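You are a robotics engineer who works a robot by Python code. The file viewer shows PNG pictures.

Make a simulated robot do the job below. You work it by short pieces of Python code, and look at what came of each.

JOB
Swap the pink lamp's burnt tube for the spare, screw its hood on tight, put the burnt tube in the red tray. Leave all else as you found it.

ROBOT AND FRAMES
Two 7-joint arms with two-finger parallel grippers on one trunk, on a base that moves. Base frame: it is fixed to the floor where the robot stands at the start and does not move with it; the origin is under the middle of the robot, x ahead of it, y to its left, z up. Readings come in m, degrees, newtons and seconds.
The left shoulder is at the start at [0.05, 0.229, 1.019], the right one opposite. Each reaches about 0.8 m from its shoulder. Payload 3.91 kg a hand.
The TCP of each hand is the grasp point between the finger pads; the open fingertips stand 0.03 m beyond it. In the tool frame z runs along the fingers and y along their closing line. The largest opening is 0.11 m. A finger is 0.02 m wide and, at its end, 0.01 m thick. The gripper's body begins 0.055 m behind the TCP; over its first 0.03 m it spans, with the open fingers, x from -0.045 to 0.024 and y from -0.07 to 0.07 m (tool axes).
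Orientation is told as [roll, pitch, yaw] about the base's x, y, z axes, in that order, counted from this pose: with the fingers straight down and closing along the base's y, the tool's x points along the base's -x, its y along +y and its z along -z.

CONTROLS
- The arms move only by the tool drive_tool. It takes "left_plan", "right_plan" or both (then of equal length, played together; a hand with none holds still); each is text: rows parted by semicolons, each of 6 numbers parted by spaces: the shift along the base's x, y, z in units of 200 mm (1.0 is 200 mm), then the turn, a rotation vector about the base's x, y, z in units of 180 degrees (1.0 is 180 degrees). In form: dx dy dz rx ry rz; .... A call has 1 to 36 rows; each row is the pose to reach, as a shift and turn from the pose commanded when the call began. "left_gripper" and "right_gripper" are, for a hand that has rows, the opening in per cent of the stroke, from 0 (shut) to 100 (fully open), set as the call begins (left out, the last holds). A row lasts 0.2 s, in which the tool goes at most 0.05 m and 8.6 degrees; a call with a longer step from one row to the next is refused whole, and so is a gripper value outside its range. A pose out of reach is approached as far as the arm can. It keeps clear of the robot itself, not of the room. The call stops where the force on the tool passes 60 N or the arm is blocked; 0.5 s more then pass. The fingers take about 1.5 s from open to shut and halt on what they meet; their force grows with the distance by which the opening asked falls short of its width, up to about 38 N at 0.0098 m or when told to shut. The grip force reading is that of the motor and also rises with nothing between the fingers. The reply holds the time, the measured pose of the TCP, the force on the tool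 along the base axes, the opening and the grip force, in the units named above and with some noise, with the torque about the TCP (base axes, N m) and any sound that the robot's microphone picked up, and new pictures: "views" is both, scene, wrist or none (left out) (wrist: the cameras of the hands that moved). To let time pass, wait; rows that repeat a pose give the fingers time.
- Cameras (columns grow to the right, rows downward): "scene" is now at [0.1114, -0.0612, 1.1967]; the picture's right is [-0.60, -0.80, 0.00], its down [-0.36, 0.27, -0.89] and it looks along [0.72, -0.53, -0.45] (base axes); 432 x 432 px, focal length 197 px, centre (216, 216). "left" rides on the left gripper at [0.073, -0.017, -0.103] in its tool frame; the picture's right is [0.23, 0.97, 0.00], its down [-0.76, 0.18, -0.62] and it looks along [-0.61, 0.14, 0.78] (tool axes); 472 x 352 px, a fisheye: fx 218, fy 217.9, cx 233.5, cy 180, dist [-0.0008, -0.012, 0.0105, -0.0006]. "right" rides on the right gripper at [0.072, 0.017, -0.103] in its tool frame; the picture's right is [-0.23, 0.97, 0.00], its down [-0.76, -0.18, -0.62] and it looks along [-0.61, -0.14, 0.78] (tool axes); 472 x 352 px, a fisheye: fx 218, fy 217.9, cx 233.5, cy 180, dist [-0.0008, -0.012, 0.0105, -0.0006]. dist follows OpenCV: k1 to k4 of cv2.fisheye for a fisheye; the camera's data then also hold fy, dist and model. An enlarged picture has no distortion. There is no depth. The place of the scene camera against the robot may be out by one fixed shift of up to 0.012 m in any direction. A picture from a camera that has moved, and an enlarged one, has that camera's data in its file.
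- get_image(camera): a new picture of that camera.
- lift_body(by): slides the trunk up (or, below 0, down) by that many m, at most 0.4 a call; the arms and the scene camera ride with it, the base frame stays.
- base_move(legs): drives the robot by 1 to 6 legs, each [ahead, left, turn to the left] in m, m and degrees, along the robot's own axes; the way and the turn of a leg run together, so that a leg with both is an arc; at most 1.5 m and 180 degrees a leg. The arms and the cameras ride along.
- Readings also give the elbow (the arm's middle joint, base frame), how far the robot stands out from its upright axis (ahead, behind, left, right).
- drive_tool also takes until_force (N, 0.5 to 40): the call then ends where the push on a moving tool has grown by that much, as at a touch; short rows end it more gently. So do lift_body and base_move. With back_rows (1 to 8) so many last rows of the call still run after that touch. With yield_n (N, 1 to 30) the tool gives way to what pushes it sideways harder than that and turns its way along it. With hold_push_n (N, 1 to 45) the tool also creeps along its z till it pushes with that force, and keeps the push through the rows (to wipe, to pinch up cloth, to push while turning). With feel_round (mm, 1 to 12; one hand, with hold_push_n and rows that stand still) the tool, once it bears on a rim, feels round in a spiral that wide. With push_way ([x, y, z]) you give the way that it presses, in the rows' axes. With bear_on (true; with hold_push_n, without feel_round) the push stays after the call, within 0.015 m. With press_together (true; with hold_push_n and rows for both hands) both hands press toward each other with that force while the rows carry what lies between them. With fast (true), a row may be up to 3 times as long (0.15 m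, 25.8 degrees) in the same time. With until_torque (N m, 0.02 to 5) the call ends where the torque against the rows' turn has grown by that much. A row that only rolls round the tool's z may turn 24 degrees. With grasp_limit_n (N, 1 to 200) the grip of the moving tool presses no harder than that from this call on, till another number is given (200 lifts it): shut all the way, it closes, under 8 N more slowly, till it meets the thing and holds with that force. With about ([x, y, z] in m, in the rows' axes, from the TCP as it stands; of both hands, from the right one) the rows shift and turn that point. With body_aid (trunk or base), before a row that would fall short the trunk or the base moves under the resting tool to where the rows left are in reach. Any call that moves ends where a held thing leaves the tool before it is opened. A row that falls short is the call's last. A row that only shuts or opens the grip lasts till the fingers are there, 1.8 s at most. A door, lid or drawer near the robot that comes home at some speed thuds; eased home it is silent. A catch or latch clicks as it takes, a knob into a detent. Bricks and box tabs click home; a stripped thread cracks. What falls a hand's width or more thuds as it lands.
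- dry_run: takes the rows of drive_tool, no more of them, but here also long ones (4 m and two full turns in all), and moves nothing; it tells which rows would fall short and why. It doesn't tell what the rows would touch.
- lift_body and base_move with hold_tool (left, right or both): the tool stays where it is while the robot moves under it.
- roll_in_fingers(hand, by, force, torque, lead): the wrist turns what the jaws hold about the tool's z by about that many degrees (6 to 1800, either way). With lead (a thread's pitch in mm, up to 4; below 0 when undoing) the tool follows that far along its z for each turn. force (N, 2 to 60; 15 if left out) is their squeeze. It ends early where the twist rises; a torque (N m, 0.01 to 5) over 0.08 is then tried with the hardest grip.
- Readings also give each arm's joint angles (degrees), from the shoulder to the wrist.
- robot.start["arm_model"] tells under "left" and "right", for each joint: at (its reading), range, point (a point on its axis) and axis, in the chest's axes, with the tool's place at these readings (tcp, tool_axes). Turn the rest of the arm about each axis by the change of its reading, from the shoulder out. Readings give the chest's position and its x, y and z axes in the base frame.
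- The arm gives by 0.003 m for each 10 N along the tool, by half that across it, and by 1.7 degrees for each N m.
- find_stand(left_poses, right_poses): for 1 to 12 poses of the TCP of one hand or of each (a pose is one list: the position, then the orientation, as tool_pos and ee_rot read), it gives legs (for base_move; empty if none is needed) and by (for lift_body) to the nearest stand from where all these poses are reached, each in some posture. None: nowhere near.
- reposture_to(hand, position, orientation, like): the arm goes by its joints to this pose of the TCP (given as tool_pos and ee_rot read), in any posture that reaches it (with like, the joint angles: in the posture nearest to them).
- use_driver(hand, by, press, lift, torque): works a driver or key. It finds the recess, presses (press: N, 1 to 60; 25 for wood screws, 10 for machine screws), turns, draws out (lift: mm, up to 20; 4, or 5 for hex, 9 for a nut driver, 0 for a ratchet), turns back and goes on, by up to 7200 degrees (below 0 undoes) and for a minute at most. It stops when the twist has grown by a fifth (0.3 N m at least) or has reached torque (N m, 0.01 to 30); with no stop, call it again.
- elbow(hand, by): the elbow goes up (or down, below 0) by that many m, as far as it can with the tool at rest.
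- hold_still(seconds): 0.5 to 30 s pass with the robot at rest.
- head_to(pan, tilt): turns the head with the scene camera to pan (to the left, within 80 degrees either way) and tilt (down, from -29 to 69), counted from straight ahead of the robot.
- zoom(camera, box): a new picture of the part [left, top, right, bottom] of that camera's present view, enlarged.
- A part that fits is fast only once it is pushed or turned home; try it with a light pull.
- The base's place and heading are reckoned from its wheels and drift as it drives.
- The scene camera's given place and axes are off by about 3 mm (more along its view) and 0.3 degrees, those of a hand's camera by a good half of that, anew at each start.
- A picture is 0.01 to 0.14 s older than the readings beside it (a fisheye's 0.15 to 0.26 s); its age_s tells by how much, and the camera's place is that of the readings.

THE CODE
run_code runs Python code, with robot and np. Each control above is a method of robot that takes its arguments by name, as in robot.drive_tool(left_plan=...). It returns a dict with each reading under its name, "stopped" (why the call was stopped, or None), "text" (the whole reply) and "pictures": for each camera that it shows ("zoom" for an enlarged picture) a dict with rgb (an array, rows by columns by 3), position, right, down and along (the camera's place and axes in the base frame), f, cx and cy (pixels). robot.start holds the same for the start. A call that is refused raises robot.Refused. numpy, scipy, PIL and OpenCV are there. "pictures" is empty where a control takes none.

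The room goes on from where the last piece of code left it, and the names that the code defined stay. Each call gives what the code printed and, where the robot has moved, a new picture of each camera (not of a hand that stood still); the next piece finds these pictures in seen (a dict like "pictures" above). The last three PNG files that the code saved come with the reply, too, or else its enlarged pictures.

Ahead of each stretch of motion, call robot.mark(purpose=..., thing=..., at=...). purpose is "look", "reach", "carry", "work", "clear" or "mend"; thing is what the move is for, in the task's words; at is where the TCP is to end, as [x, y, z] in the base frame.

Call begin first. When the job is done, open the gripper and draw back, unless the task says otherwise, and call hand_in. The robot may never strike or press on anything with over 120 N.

Request:
begin()

```text
The code runs in /workdir/runs/start0.
time: 0.0
left_tool_pos: [0.4109, -0.0684, 1.0612]
left_ee_rot: [0.0, 0.2, 0.2]
left_ft_force: [-0.2, -0.6, -0.5]
left_ft_torque: [0.0, 0.0, 0.01]
left_opening: 0.1101
left_grip_force: 0.1
left_joint angles: [107.8, -3.3, -68.0, 70.2, 100.9, -115.2, 79.4]
left_elbow: [0.3405, 0.1919, 1.121]
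right_tool_pos: [0.3187, -0.3617, 1.0233]
right_ee_rot: [0.0, 0.1, 0.0]
right_ft_force: [1.5, 0.5, -0.7]
right_ft_torque: [0.02, 0.0, -0.02]
right_opening: 0.1102
right_grip_force: 0.0
right_joint angles: [5.3, 117.3, 17.5, 116.4, 124.7, -96.6, 31.4]
right_elbow: [0.0531, -0.5006, 1.1682]
trunk travel left (down, up): [-0.239, 0.264]
robot x, y, heading: [-0.0007, 0.0001, -0.1]
stands out: [0.456, 0.295, 0.295, 0.575]
chest position: [-0.0002, -0.0006, 1.0191]
chest axes: [[1.0, 0.0, 0.0], [0.0, 1.0, 0.0], [0.0, 0.0, 1.0]]
head pan, tilt: [-36.7, 26.7]
at 0 s; pictures: scene, right, left
```

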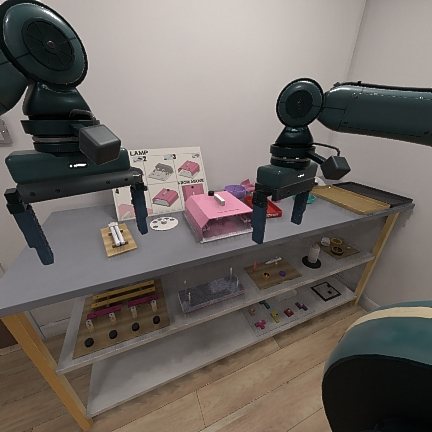

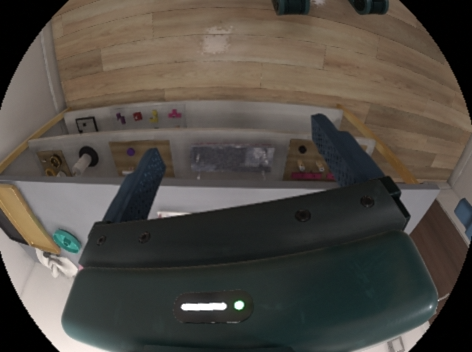

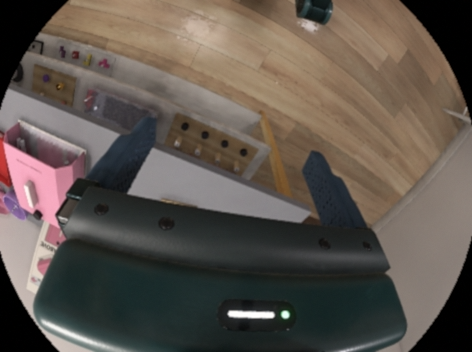

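```python
from PIL import Image
def save(p,name,scale=1):
    im=Image.fromarray(p['rgb']) if isinstance(p,dict) else Image.fromarray(p)
    if scale!=1: im=im.resize((int(im.width*scale),int(im.height*scale)),Image.LANCZOS)
    im.save(name)
z1=robot.zoom(camera='scene',box=[120,140,215,225]); save(z1['pictures']['zoom'],'a.png')
z2=robot.zoom(camera='scene',box=[175,170,275,255]); save(z2['pictures']['zoom'],'b.png')
z3=robot.zoom(camera='scene',box=[90,200,190,270]); save(z3['pictures']['zoom'],'c.png')
print(z1['text']); print({k:v for k,v in z1['pictures']['zoom'].items() if k!='rgb'}, z1['pictures']['zoom']['rgb'].shape)
print(robot.start.keys()); print(robot.start['arm_model'])
```

```text
4.55 times; it has an f, cx and cy of its own
{'position': array([ 0.1114, -0.0612,  1.1967]), 'right': array([-0.5972, -0.8021,  0.    ]), 'down': array([-0.3609,  0.2687, -0.8931]), 'along': array([ 0.7163, -0.5334, -0.4499]), 'f': 897.3, 'cx': 436.5, 'cy': 368.3, 'age_s': 0.048} (432, 432, 3)
dict_keys(['stopped', 'text', 'time', 'left_tool_pos', 'left_ee_rot', 'left_ft_force', 'left_ft_torque', 'left_opening', 'left_grip_force', 'left_joint angles', 'left_elbow', 'right_tool_pos', 'right_ee_rot', 'right_ft_force', 'right_ft_torque', 'right_opening', 'right_grip_force', 'right_joint angles', 'right_elbow', 'trunk travel left (down, up)', 'robot x, y, heading', 'stands out', 'chest position', 'chest axes', 'head pan, tilt', 'pictures', 'arm_model'])
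{'left': {'at': [107.79, -3.26, -67.97, 70.16, 100.94, -115.17, 79.4], 'range': [[-66.0, 170.0], [-23.0, 147.0], [-147.0, 147.0], [2.0, 144.0], [-164.0, 164.0], [-115.0, 115.0], [-172.0, 172.0]], 'point': [[0.05, 0.1646, 0.0], [0.05, 0.229, 0.0], [0.1384, 0.2237, 0.0284], [0.3414, 0.1929, 0.1014], [0.3765, 0.1126, 0.1455], [0.4107, -0.0689, 0.2321], [0.4106, -0.0688, 0.1771]], 'axis': [[0.0, -1.0, 0.0], [-0.3055, 0.0, 0.9522], [-0.9506, 0.0569, -0.305], [0.2629, -0.3746, -0.8892], [-0.1676, 0.8898, -0.4244], [-0.9828, -0.1848, 0.0008], [0.0009, -0.0008, 1.0]], 'slides': [False, False, False, False, False, False, False], 'tcp': [0.4105, -0.0687, 0.0421], 'tool_axes': [[-1.0, -0.0009, 0.0009], [-0.0009, 1.0, 0.0008], [-0.0009, 0.0008, -1.0]]}, 'right': {'at': [5.3, 117.27, 17.5, 116.36, 124.74, -96.58, 31.42], 'range': [[-66.0, 170.0], [-23.0, 147.0], [-147.0, 147.0], [2.0, 144.0], [-164.0, 164.0], [-115.0, 115.0], [-172.0, 172.0]], 'point': [[0.05, -0.1646, 0.0], [0.05, -0.229, 0.0], [0.0461, -0.3117, 0.0424], [0.0554, -0.5018, 0.1485], [0.1442, -0.4668, 0.1708], [0.3171, -0.3611, 0.1943], [0.3171, -0.3611, 0.1393]], 'axis': [[0.0, -1.0, 0.0], [-0.9957, 0.0, -0.0923], [-0.0423, -0.8889, 0.4562], [-0.3777, 0.4369, 0.8164], [0.8476, 0.5181, 0.1148], [0.5216, -0.8532, 0.0], [0.0001, 0.0001, -1.0]], 'slides': [False, False, False, False, False, False, False], 'tcp': [0.3171, -0.361, 0.0043], 'tool_axes': [[-1.0, -0.0003, -0.0001], [-0.0003, 1.0, 0.0001], [0.0001, 0.0001, -1.0]]}}
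at 0 s; pictures: a.png, b.png, c.png
```

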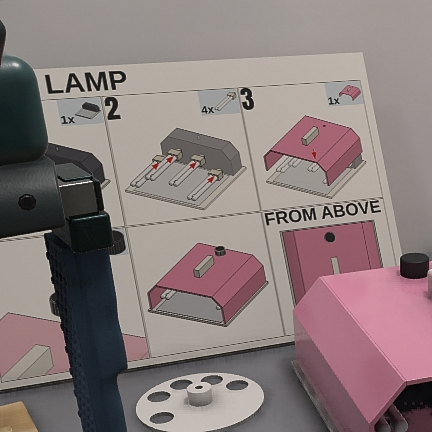

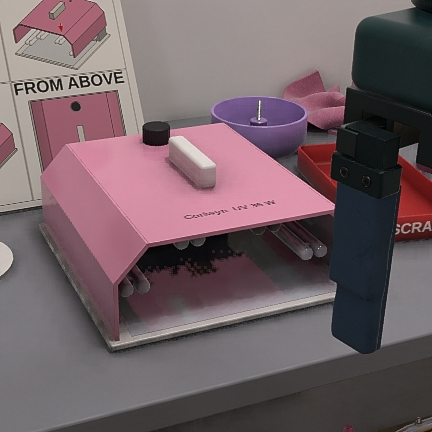

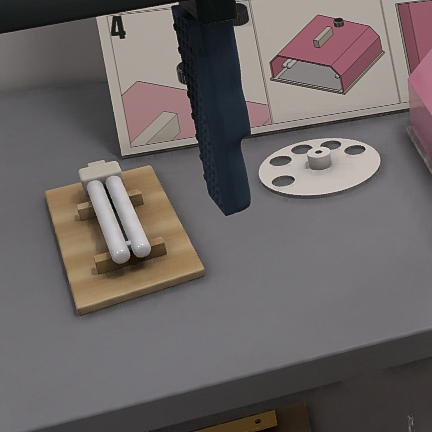

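```python
def zoom(cam,box,name=None,scale=2):
    p=robot.zoom(camera=cam,box=list(box))['pictures']['zoom']
    if name: save(p,name,scale)
    return p
za=zoom('scene',[148,148,188,188],'a.png')
zb=zoom('scene',[183,183,255,255],'b.png')
zc=zoom('scene',[108,165,168,225],'c.png')
```

```text
at 0 s; pictures: a.png, b.png, c.png
```

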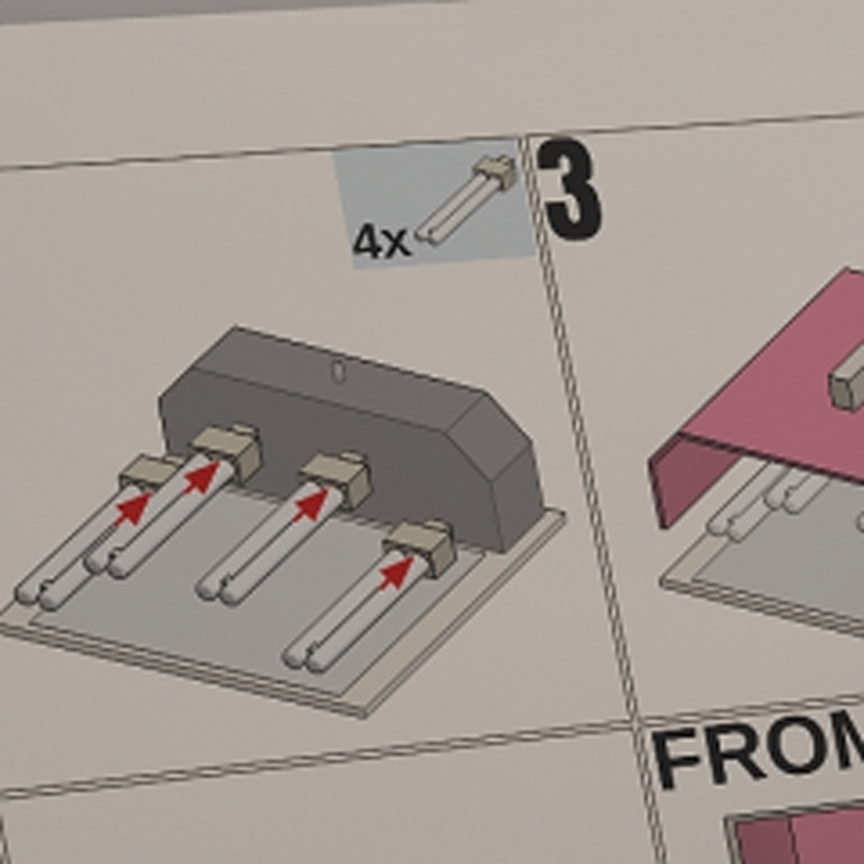

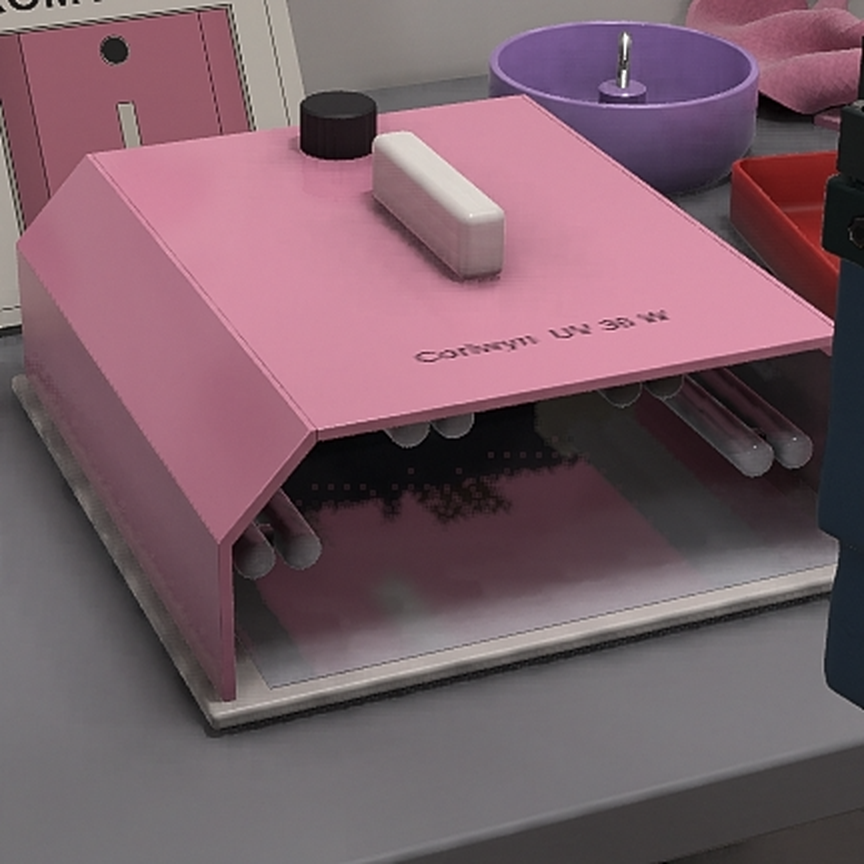

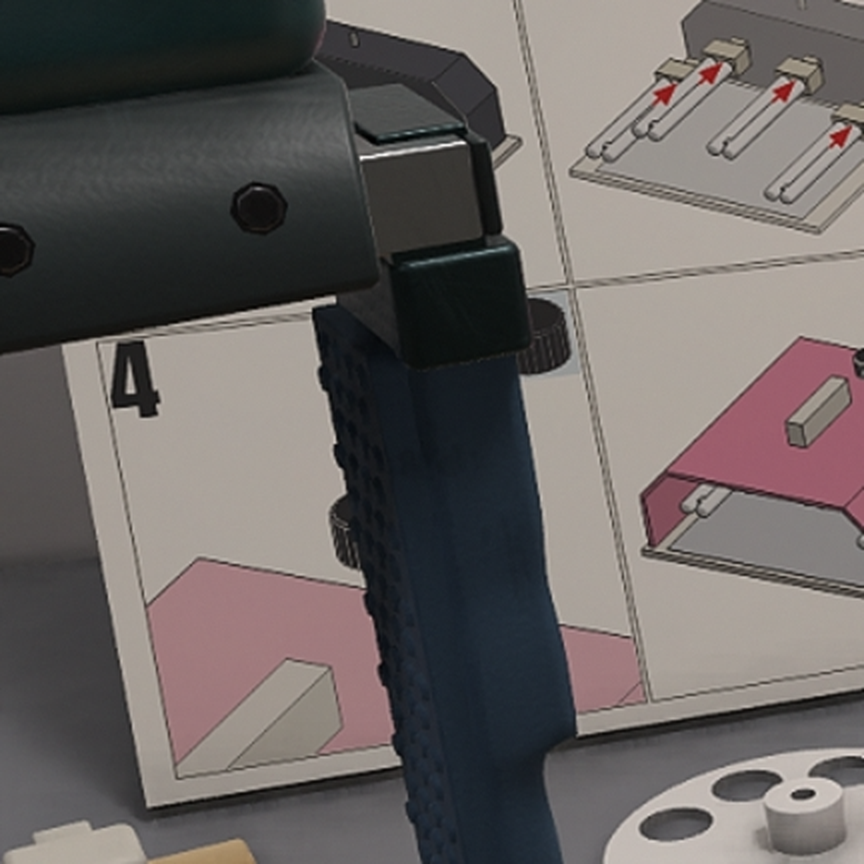

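```python
zl=zoom('left',[0,110,110,220],'a.png')
zr=zoom('right',[130,170,230,230],'b.png')
zs=zoom('scene',[230,165,340,275],'c.png')
for p in (zl,zr,zs): print({k:v for k,v in p.items() if k!='rgb'},p['rgb'].shape)
```

```text
{'position': array([ 0.3382, -0.0861,  1.1643]), 'right': array([-2.281e-01,  9.736e-01, -3.000e-04]), 'down': array([0.7615, 0.1786, 0.623 ]), 'along': array([ 0.6067,  0.1419, -0.7822]), 'f': 353.4, 'cx': 697.5, 'cy': 283.4, 'age_s': 0.188} (472, 472, 3)
{'position': array([ 0.2443, -0.345 ,  1.1271]), 'right': array([ 2.263e-01,  9.740e-01, -3.000e-04]), 'down': array([ 0.7619, -0.1769,  0.6231]), 'along': array([ 0.6068, -0.1412, -0.7822]), 'f': 927.8, 'cx': 486.8, 'cy': 141.3, 'age_s': 0.19} (472, 472, 3)
{'position': array([ 0.1114, -0.0612,  1.1967]), 'right': array([-0.5972, -0.8021,  0.    ]), 'down': array([-0.3609,  0.2687, -0.8931]), 'along': array([ 0.7163, -0.5334, -0.4499]), 'f': 774.9, 'cx': -55.0, 'cy': 200.3, 'age_s': 0.048} (432, 432, 3)
at 0 s; pictures: a.png, b.png, c.png
```

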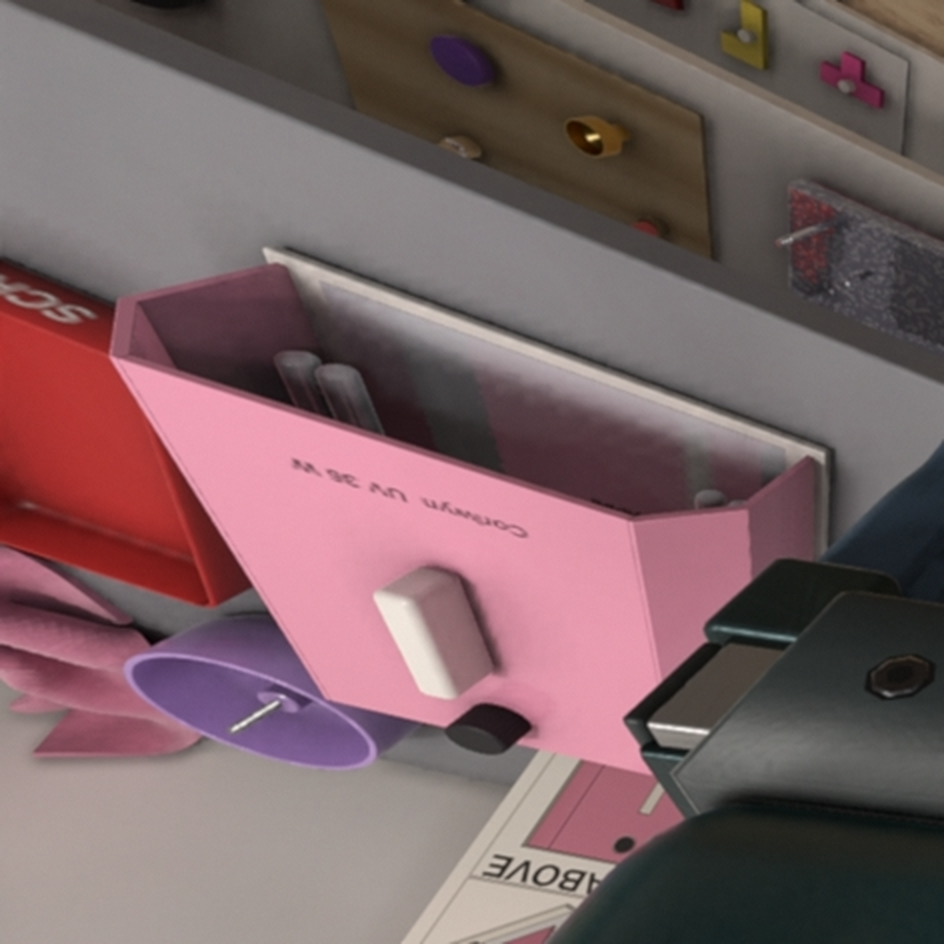

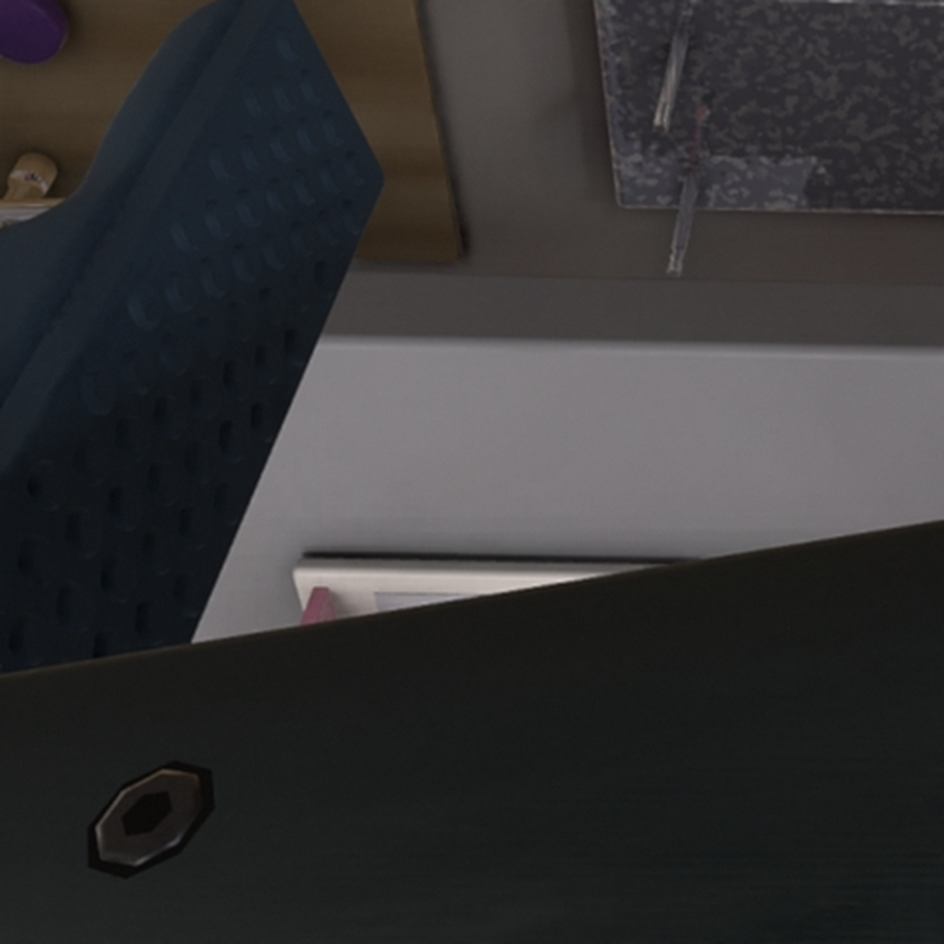

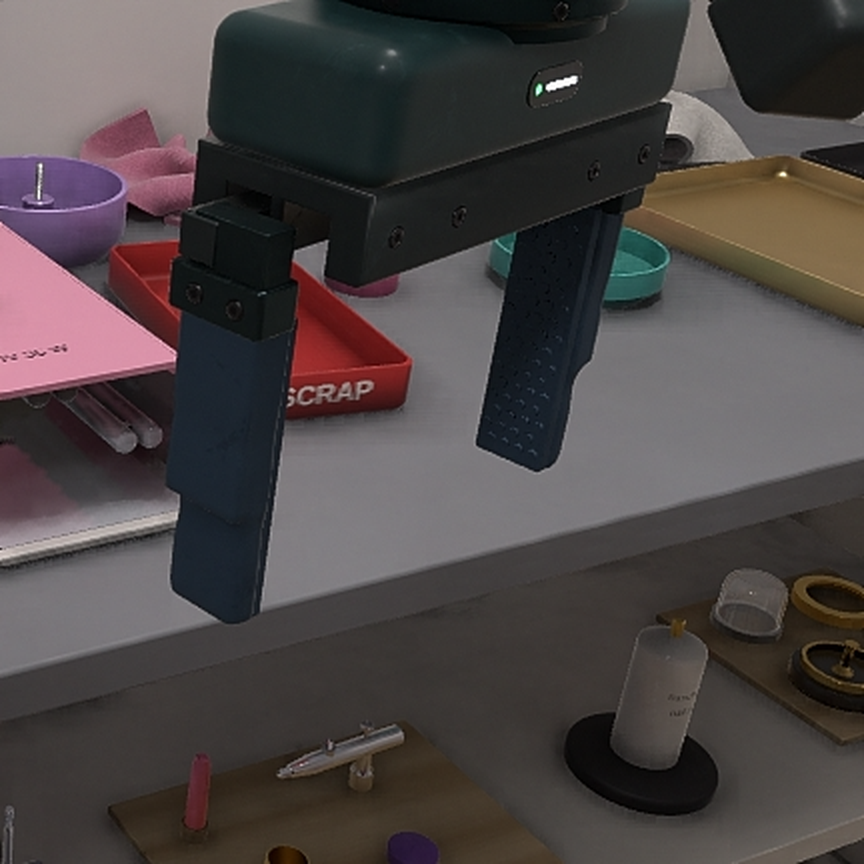

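```python
import cv2
def ray(p,u,v,s=1):
    # u,v in displayed pixels (scale s)
    u=(u+0.5)/s-0.5; v=(v+0.5)/s-0.5
    if 'dist' in p and p.get('dist') is not None:
        K=np.array([[p['f'],0,p['cx']],[0,p.get('fy',p['f']),p['cy']],[0,0,1.]])
        xy=cv2.fisheye.undistortPoints(np.array([[[u,v]]],float),K,np.array(p['dist'],float))[0,0]
    else: xy=((u-p['cx'])/p['f'],(v-p['cy'])/p['f'])
    d=xy[0]*np.array(p['right'])+xy[1]*np.array(p['down'])+np.array(p['along'])
    return np.array(p['position'],float),d/np.linalg.norm(d)
def tri(*rays):
    A=np.zeros((3,3));b=np.zeros(3)
    for o,d in rays:
        M=np.eye(3)-np.outer(d,d);A+=M;b+=M@o
    x=np.linalg.solve(A,b)
    return x,[float(np.linalg.norm(np.cross(x-o,d))) for o,d in rays]
def onz(r,z):
    o,d=r; return o+d*(z-o[2])/d[2]
def proj(p,X,s=1):
    q=np.array(X,float)-p['position']; c=np.array([q@p['right'],q@p['down'],q@p['along']])
    if p.get('dist') is not None:
        K=np.array([[p['f'],0,p['cx']],[0,p.get('fy',p['f']),p['cy']],[0,0,1.]])
        uv=cv2.fisheye.projectPoints(c.reshape(1,1,3),np.zeros(3),np.zeros(3),K,np.array(p['dist'],float))[0][0,0]
    else: uv=np.array([p['f']*c[0]/c[2]+p['cx'],p['f']*c[1]/c[2]+p['cy']])
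    return (uv+0.5)*s-0.5
np.set_printoptions(precision=4,suppress=True,linewidth=150)
for n,a,b in [('hood top FL',(313,432),(635,518)),('base FL',(214,714),(828,450)),('knob top',(338,104),(480,734)),('hood BR',(525,97),(327,697)),('spindle',(625,33),(232,731)),('hood shoulder FL',(220,543),(749,511)),('hood foot FL',(228,700),(813,459))]:
    print(n,*tri(ray(zb,*a,2),ray(zl,*b,2)))
print('base FR',*tri(ray(zl,265,251,2),ray(zr,294,570,2)))
print('hood foot FR',*tri(ray(zl,279,266,2),ray(zr,322,589,2)))
```

```text
hood top FL [ 0.6177 -0.4076  0.8759] [0.00041952985992005224, 0.00041952985992006465]
base FL [ 0.6177 -0.3691  0.792 ] [0.0011984804979758615, 0.0011984804979758034]
knob top [ 0.7997 -0.546   0.8944] [0.0010350754984504453, 0.0010350754984507365]
hood BR [ 0.8095 -0.6461  0.8752] [0.0009111026125705979, 0.0009111026125706566]
spindle [ 0.9231 -0.8026  0.8418] [0.0006854015994832409, 0.0006854015994831696]
hood shoulder FL [ 0.6323 -0.3835  0.8403] [0.00010187081202389454, 0.00010187081202408624]
hood foot FL [ 0.6316 -0.3838  0.7847] [3.5059485826492105e-05, 3.505948582647847e-05]
base FR [ 0.5531 -0.5976  0.7996] [0.0018961538103596414, 0.0018961538103594681]
hood foot FR [ 0.5576 -0.5908  0.8035] [0.0018089025849481483, 0.0018089025849483554]
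at 0 s; pictures: none, as the robot has not moved
```

```python
def ortho(ps,z,xr,yr,res=0.001,name='o.png',grid=0.1):
    xs=np.arange(xr[1],xr[0],-res); ys=np.arange(yr[1],yr[0],-res)
    X,Y=np.meshgrid(xs,ys,indexing='ij')
    out=np.zeros(X.shape+(3,),np.uint8)
    for p in ps:
        q=np.stack([X,Y,np.full_like(X,z)],-1)-p['position']
        c=np.stack([q@p['right'],q@p['down'],q@p['along']],-1)
        u=(p['f']*c[...,0]/c[...,2]+p['cx']).astype(np.float32); v=(p['f']*c[...,1]/c[...,2]+p['cy']).astype(np.float32)
        h,w=p['rgb'].shape[:2]
        ok=(c[...,2]>0)&(u>=0)&(u<=w-1)&(v>=0)&(v<=h-1)
        im=cv2.remap(p['rgb'],u,v,cv2.INTER_LINEAR); out[ok]=im[ok]
    out=np.ascontiguousarray(out)
    for gx in np.arange(np.ceil(xr[0]/grid)*grid,xr[1],grid):
        r=int(round((xr[1]-gx)/res)); cv2.line(out,(0,r),(out.shape[1],r),(0,255,255),1); cv2.putText(out,'%.2f'%gx,(2,r-2),0,0.4,(255,255,0),1)
    for gy in np.arange(np.ceil(yr[0]/grid)*grid,yr[1],grid):
        r=int(round((yr[1]-gy)/res)); cv2.line(out,(r,0),(r,out.shape[0]),(0,255,255),1); cv2.putText(out,'%.2f'%gy,(r+2,12),0,0.4,(255,255,0),1)
    save(out,name)
ps=[robot.start['pictures']['scene']]+[zoom('scene',b) for b in ([0,180,140,320],[100,160,240,300],[200,150,340,290],[300,140,432,272])]
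ortho(ps,0.785,(0.2,1.3),(-1.5,0.5),0.0015)
save(ps[1],'a.png',2)
for u,v in [(0,682),(860,455)]: print(onz(ray(zs,u,v,2),0.785))
for u,v in [(330,341),(940,352)]: print(onz(ray(zr,u,v,2),0.785))
for u,v in [(0,10),(940,380)]: print(onz(ray(zl,u,v,2),0.785))
```

```text
[ 0.521  -0.4255  0.785 ]
[ 0.394  -0.9393  0.785 ]
[ 0.4919 -0.5625  0.785 ]
[ 0.5287 -0.4197  0.785 ]
[ 0.4743 -0.6586  0.785 ]
[ 0.5592 -0.2995  0.785 ]
at 0 s; pictures: o.png, a.png
```

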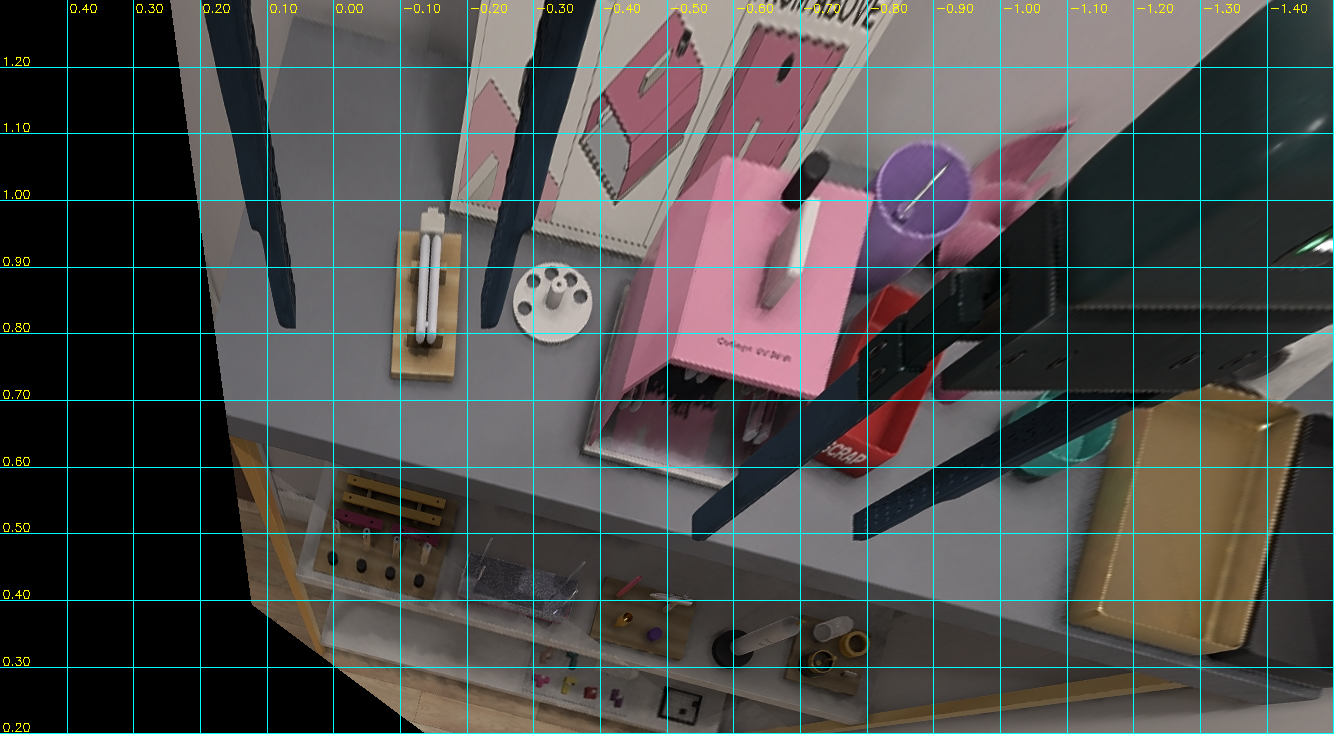

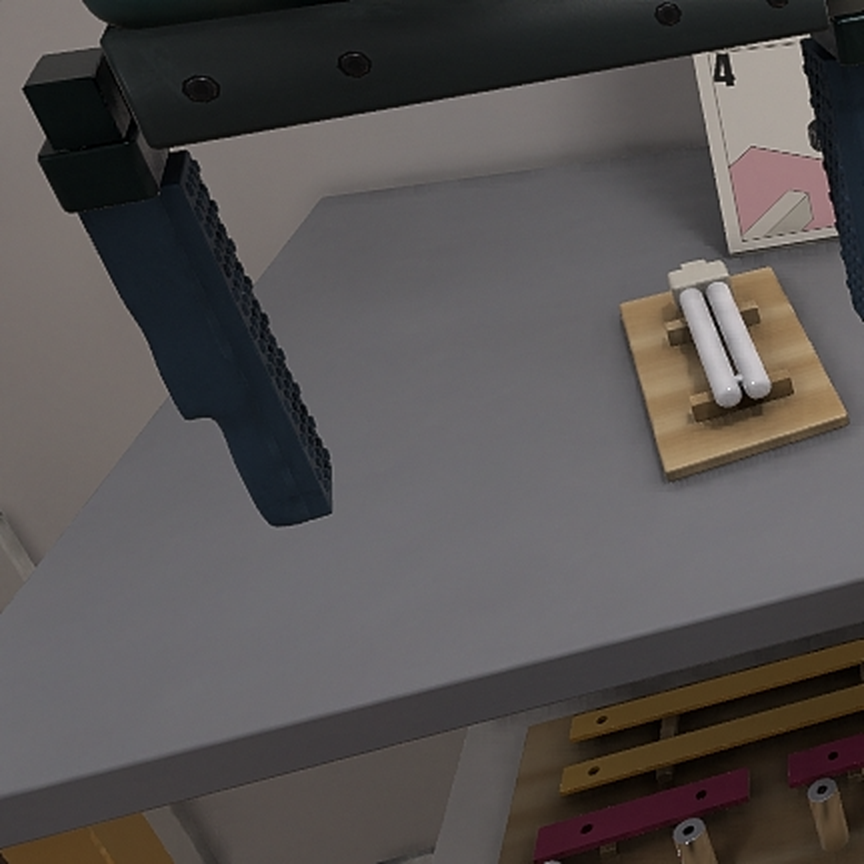

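```python
pr=robot.start['pictures']['right']; pl=robot.start['pictures']['left']
print({k:v for k,v in pr.items() if k!='rgb'})
a=zoom('right',[250,0,410,120],'a.png',1.5); b=zoom('left',[220,0,380,200],'b.png',1.5)
th=np.radians(-14); U=np.array([np.cos(th),np.sin(th),0]); V=np.array([-np.sin(th),np.cos(th),0]); Z=np.array([0,0,1.])
def W(u,v,z): return u*U+v*V+z*Z
def uv(X): return np.array([X@U,X@V,X[2]])
print('wheel',onz(ray(pr,292,15),0.0),onz(ray(pr,370,14),0.0),onz(ray(pl,315,25),0.0))
print('leg foot',uv(onz(ray(pl,262,111),0.0)),uv(onz(ray(pr,339,105),0.0)),uv(onz(ray(ps[0],88,430),0)))
L=[list(W(0.90,0.08,0.83))+[0,0,-2],list(W(0.87,-0.38,0.85))+[0,0,-14],list(W(0.82,-0.335,0.90))+[0,0,-14]]
R=[list(W(0.91,-0.335,0.91))+[0,0,-14],list(W(0.91,-0.335,0.97))+[0,0,-14],list(W(0.92,-0.61,0.83))+[0,0,-14]]
r=robot.find_stand(left_poses=[[float(x) for x in l] for l in L],right_poses=[[float(x) for x in l] for l in R]); print(r['text'])
```

```text
{'position': array([ 0.2443, -0.345 ,  1.1271]), 'right': array([ 0.2263,  0.974 , -0.0003]), 'down': array([ 0.7619, -0.1769,  0.6231]), 'along': array([ 0.6068, -0.1412, -0.7822]), 'f': 218.0, 'cx': 233.5, 'cy': 180.0, 'fy': 217.9, 'dist': array([-0.0008, -0.012 ,  0.0105, -0.0006]), 'model': 'fisheye', 'age_s': 0.19}
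wheel [ 0.1939 -0.0448  0.    ] [0.1924 0.4045 0.    ] [0.1614 0.2992 0.    ]
leg foot [0.6587 0.3374 0.    ] [0.6581 0.3346 0.    ] [0.6491 0.3408 0.    ]
legs: None
by: None
at 0 s; pictures: scene, a.png, b.png
```

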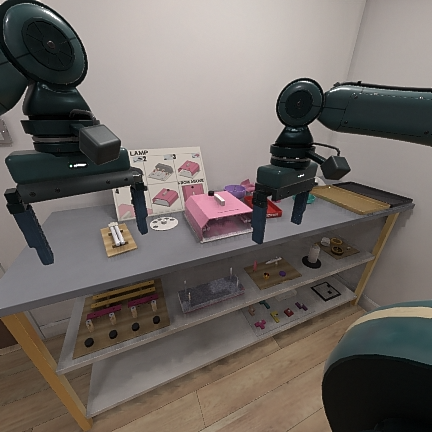

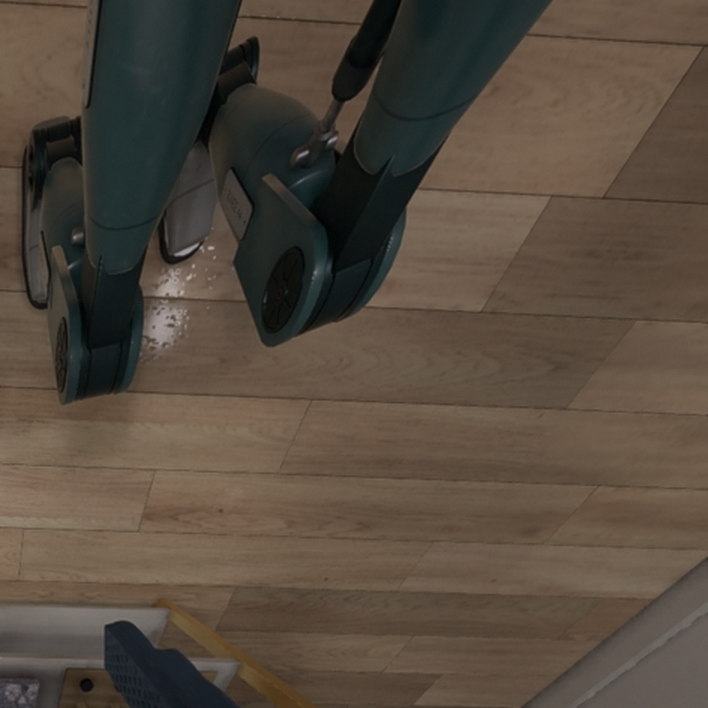

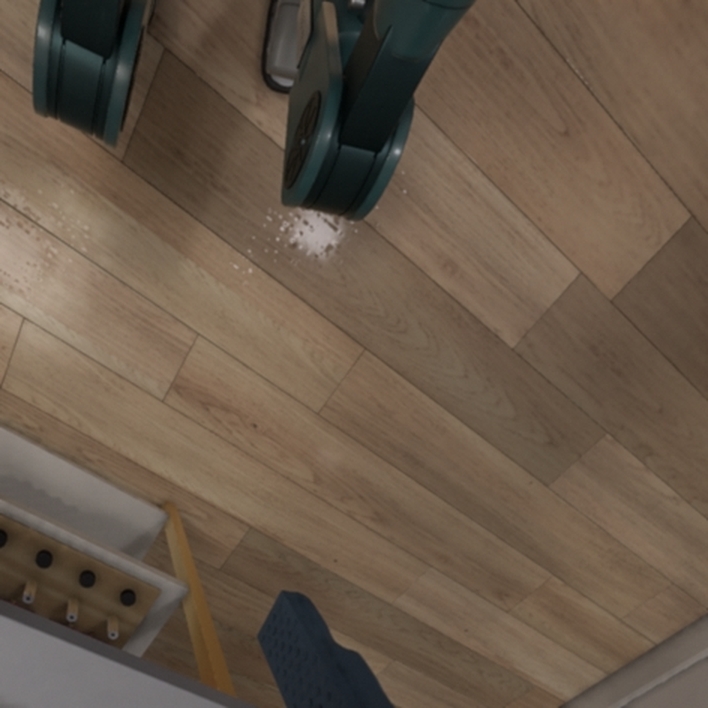

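```python
print('knee L',tri(ray(a,315,328,1.5),ray(b,325,215,1.5)))
print('knee R',tri(ray(a,97,398,1.5),ray(b,78,132,1.5)))
from scipy.spatial.transform import Rotation as Rot
from scipy.optimize import least_squares
AM=robot.start['arm_model']
R0=np.array([[-1,0,0],[0,1,0],[0,0,-1.]])
def Rof(rpy): return Rot.from_euler('xyz',rpy,degrees=True).as_matrix()@R0
def rpyof(R): return Rot.from_matrix(R@R0.T).as_euler('xyz',degrees=True)
def fk(h,q,full=False):
    m=AM[h]; R=np.eye(3); t=np.zeros(3); pts=[]
    for i in range(7):
        ax=np.array(m['axis'][i]); ax=ax/np.linalg.norm(ax); p=np.array(m['point'][i])
        pts.append(R@p+t)
        Ri=cv2.Rodrigues(ax*np.radians(q[i]-m['at'][i]))[0]
        t=t+R@(p-Ri@p); R=R@Ri
    P=R@np.array(m['tcp'])+t; RR=R@np.array(m['tool_axes']).T
    return (P,RR,np.array(pts)) if full else (P,RR)
def ik(h,P,R,q0=None,tries=4,margin=3):
    m=AM[h]; lo=np.array(m['range'])[:,0]+margin; hi=np.array(m['range'])[:,1]-margin; best=None
    rng=np.random.default_rng(0)
    for k in range(tries):
        qi=np.clip(np.array(q0 if q0 is not None else m['at'],float),lo+.1,hi-.1) if k==0 else rng.uniform(lo,hi)
        def f(q):
            p,r=fk(h,q); return np.r_[(p-P)*1000,Rot.from_matrix(r@R.T).as_rotvec()*300,(q-qi)*0.002]
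        s=least_squares(f,qi,bounds=(lo,hi),max_nfev=60); e=np.linalg.norm(s.fun[:6])
        if best is None or e<best[0]: best=(e,s.x)
        if e<0.5: break
    return best
for h in AM:
    p=np.array(AM[h]['point']); print(h,np.linalg.norm(p[3]-p[1]),np.linalg.norm(p[5]-p[3]))
for dz in (-0.10,-0.18,-0.26,-0.34):
    print(dz,[(x,y,round(ik('right',np.array([x,y,dz]),Rof([0,0,0]),tries=2)[0])) for x in (0.55,0.60,0.63) for y in (-0.23,-0.06,0.05)])
```

```text
knee L (array([0.2114, 0.1569, 0.3913]), [0.0021270571564511137, 0.0021270571564512256])
knee R (array([ 0.2148, -0.1457,  0.4016]), [0.0020489774247279815, 0.002048977424727918])
left 0.3106430910224787 0.30070620213091714
right 0.3106465032798535 0.30063436264006815
-0.1 [(0.55, -0.23, 10), (0.55, -0.06, 0), (0.55, 0.05, 0), (0.6, -0.23, 0), (0.6, -0.06, 0), (0.6, 0.05, 11), (0.63, -0.23, 0), (0.63, -0.06, 0), (0.63, 0.05, 33)]
-0.18 [(0.55, -0.23, 0), (0.55, -0.06, 0), (0.55, 0.05, 0), (0.6, -0.23, 0), (0.6, -0.06, 0), (0.6, 0.05, 5), (0.63, -0.23, 0), (0.63, -0.06, 0), (0.63, 0.05, 28)]
-0.26 [(0.55, -0.23, 0), (0.55, -0.06, 0), (0.55, 0.05, 0), (0.6, -0.23, 0), (0.6, -0.06, 0), (0.6, 0.05, 9), (0.63, -0.23, 0), (0.63, -0.06, 0), (0.63, 0.05, 31)]
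-0.34 [(0.55, -0.23, 0), (0.55, -0.06, 0), (0.55, 0.05, 0), (0.6, -0.23, 0), (0.6, -0.06, 0), (0.6, 0.05, 20), (0.63, -0.23, 0), (0.63, -0.06, 10), (0.63, 0.05, 42)]
at 0 s; pictures: none, as the robot has not moved
```

```python
def show(r,keys=None):
    print(r['text'])
robot.mark(purpose='reach',thing="the pink lamp",at=[float(x) for x in W(0.67,-0.67,1.12)])
r=robot.lift_body(by=0.10); print(r['stands out'],r['chest position'])
r=robot.base_move(legs=[[0.310,-0.351,-14]]); show(r)
r=robot.head_to(pan=0,tilt=45); print(r['text'][-200:])
print({k:v for k,v in r['pictures']['scene'].items() if k!='rgb'})
```

```text
[0.456, 0.295, 0.295, 0.576] [0.0011, -0.0003, 1.1187]
time: 5.7
left_tool_pos: [0.651, -0.5565, 1.1612]
left_ee_rot: [0.1, 0.1, -13.6]
left_ft_force: [-0.3, 0.8, 0.0]
left_ft_torque: [0.02, -0.02, -0.03]
left_opening: 0.1101
left_grip_force: 0.0
left_joint angles: [107.8, -3.2, -68.0, 70.2, 101.0, -115.1, 79.4]
left_elbow: [0.6472, -0.2866, 1.2191]
right_tool_pos: [0.4921, -0.8183, 1.1239]
right_ee_rot: [0.0, -0.1, -13.7]
right_ft_force: [0.4, 0.0, 0.2]
right_ft_torque: [0.02, -0.03, -0.01]
right_opening: 0.1102
right_grip_force: 0.0
right_joint angles: [5.2, 117.2, 17.6, 116.4, 124.7, -96.7, 31.5]
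right_elbow: [0.2024, -0.8946, 1.2658]
trunk travel left (down, up): [-0.339, 0.164]
robot x, y, heading: [0.2663, -0.3916, -13.4]
stands out: [0.456, 0.295, 0.295, 0.576]
chest position: [0.2689, -0.3921, 1.1208]
chest axes: [[0.9714, -0.2374, -0.0002], [0.2374, 0.9714, 0.0003], [0.0002, -0.0003, 1.0]]
head pan, tilt: [-36.7, 26.7]
3918, -13.4]
stands out: [0.456, 0.295, 0.295, 0.576]
chest position: [0.2689, -0.392, 1.1208]
chest axes: [[0.9714, -0.2374, 0.0], [0.2374, 0.9714, 0.0], [0.0, 0.0, 1.0]]
head pan, tilt: [-0.1, 45.0]
{'position': array([ 0.3851, -0.4214,  1.2661]), 'right': array([-0.2388, -0.9711,  0.    ]), 'down': array([-0.6865,  0.1688, -0.7073]), 'along': array([ 0.6868, -0.1689, -0.7069]), 'f': 197.3, 'cx': 216.0, 'cy': 216.0, 'age_s': 0.046}
at 7 s; pictures: scene, right, left
```

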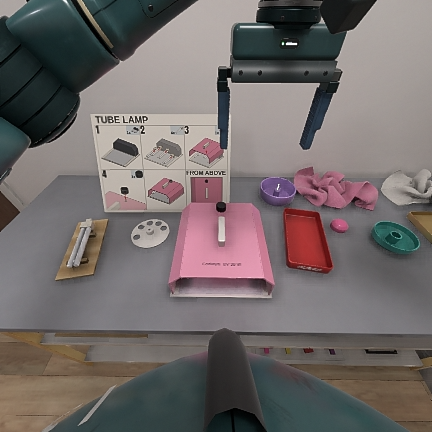

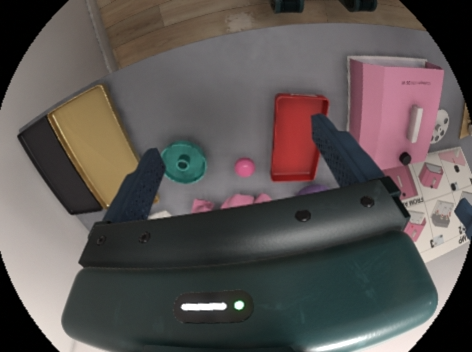

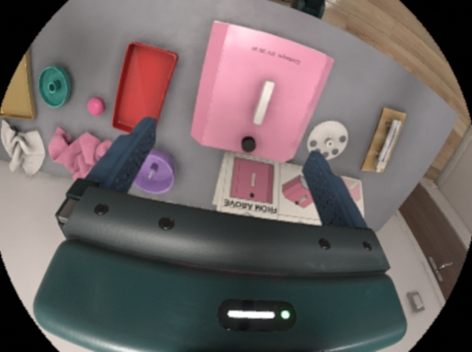

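```python
S1=zoom('scene',[162,188,280,306],'a.png'); L1=zoom('left',[180,10,345,175],'b.png'); R1=zoom('right',[335,45,465,180],'c.png')
```

```text
at 7 s; pictures: a.png, b.png, c.png
```

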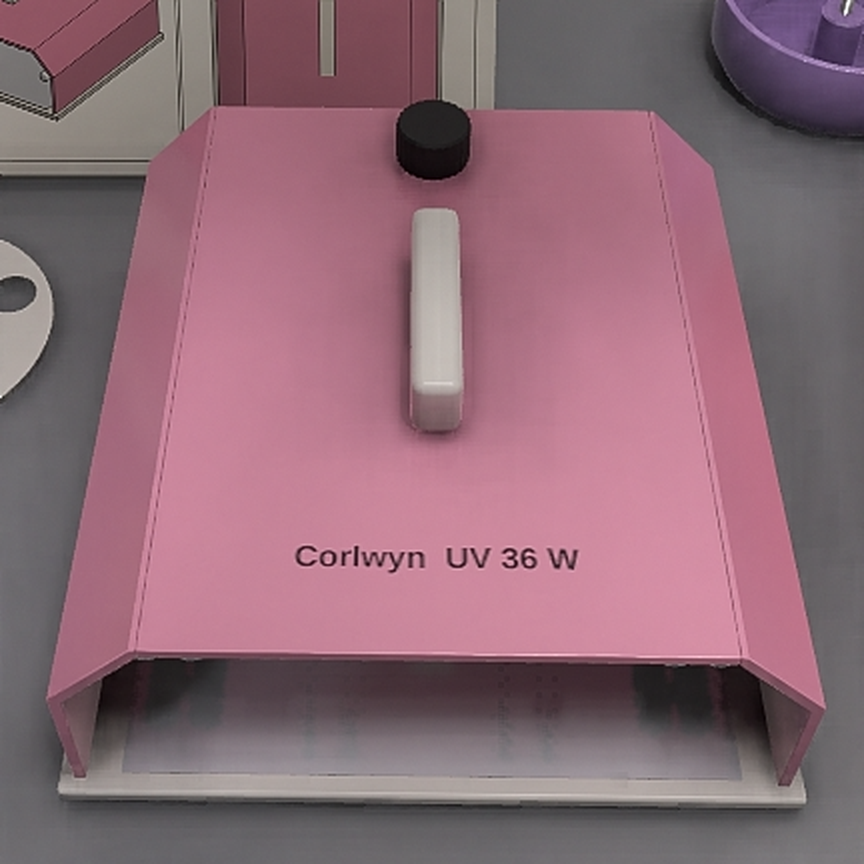

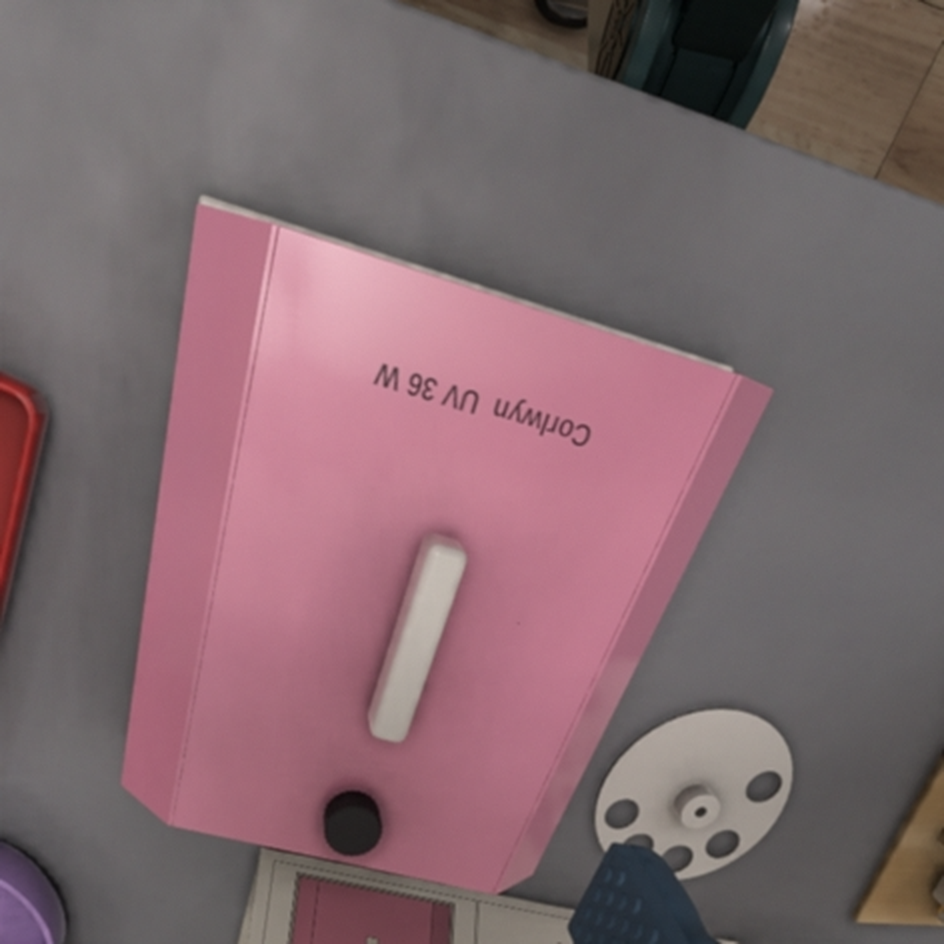

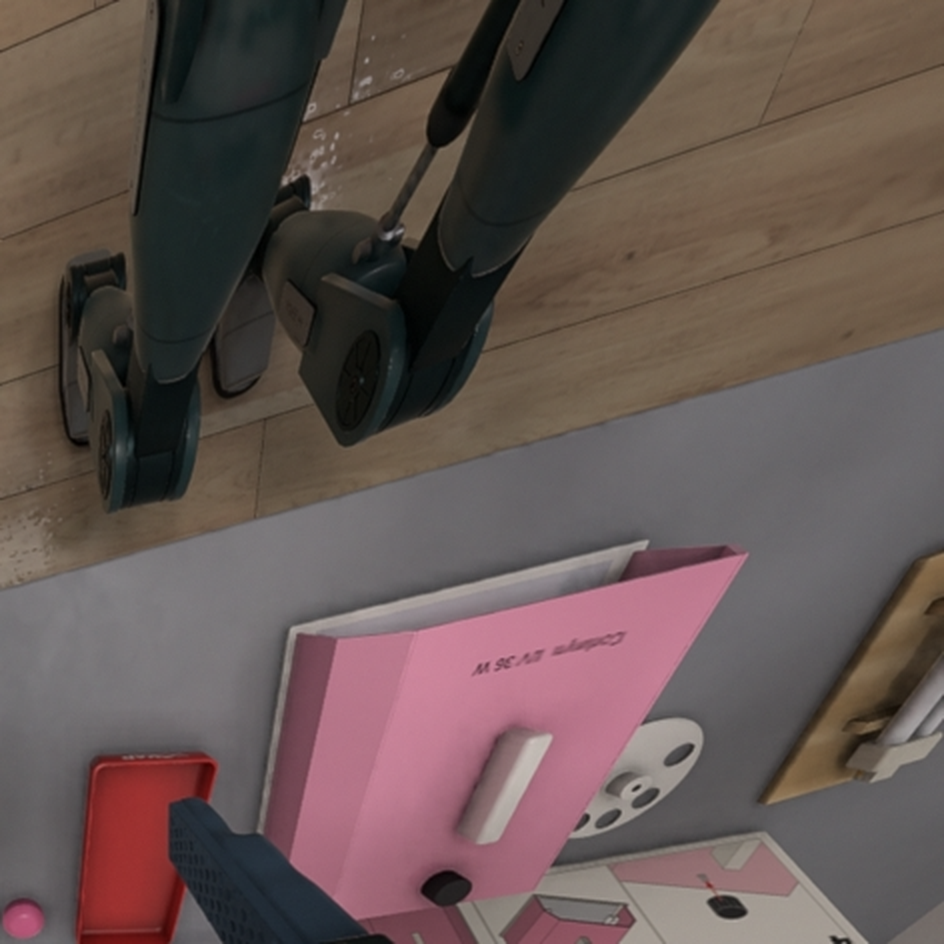

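```python
S2=zoom('scene',[88,105,232,220],'a.png',2.5); S3=zoom('scene',[48,212,120,284],'b.png'); L3=zoom('left',[350,100,425,180],'c.png')
```

```text
at 7 s; pictures: a.png, b.png, c.png
```

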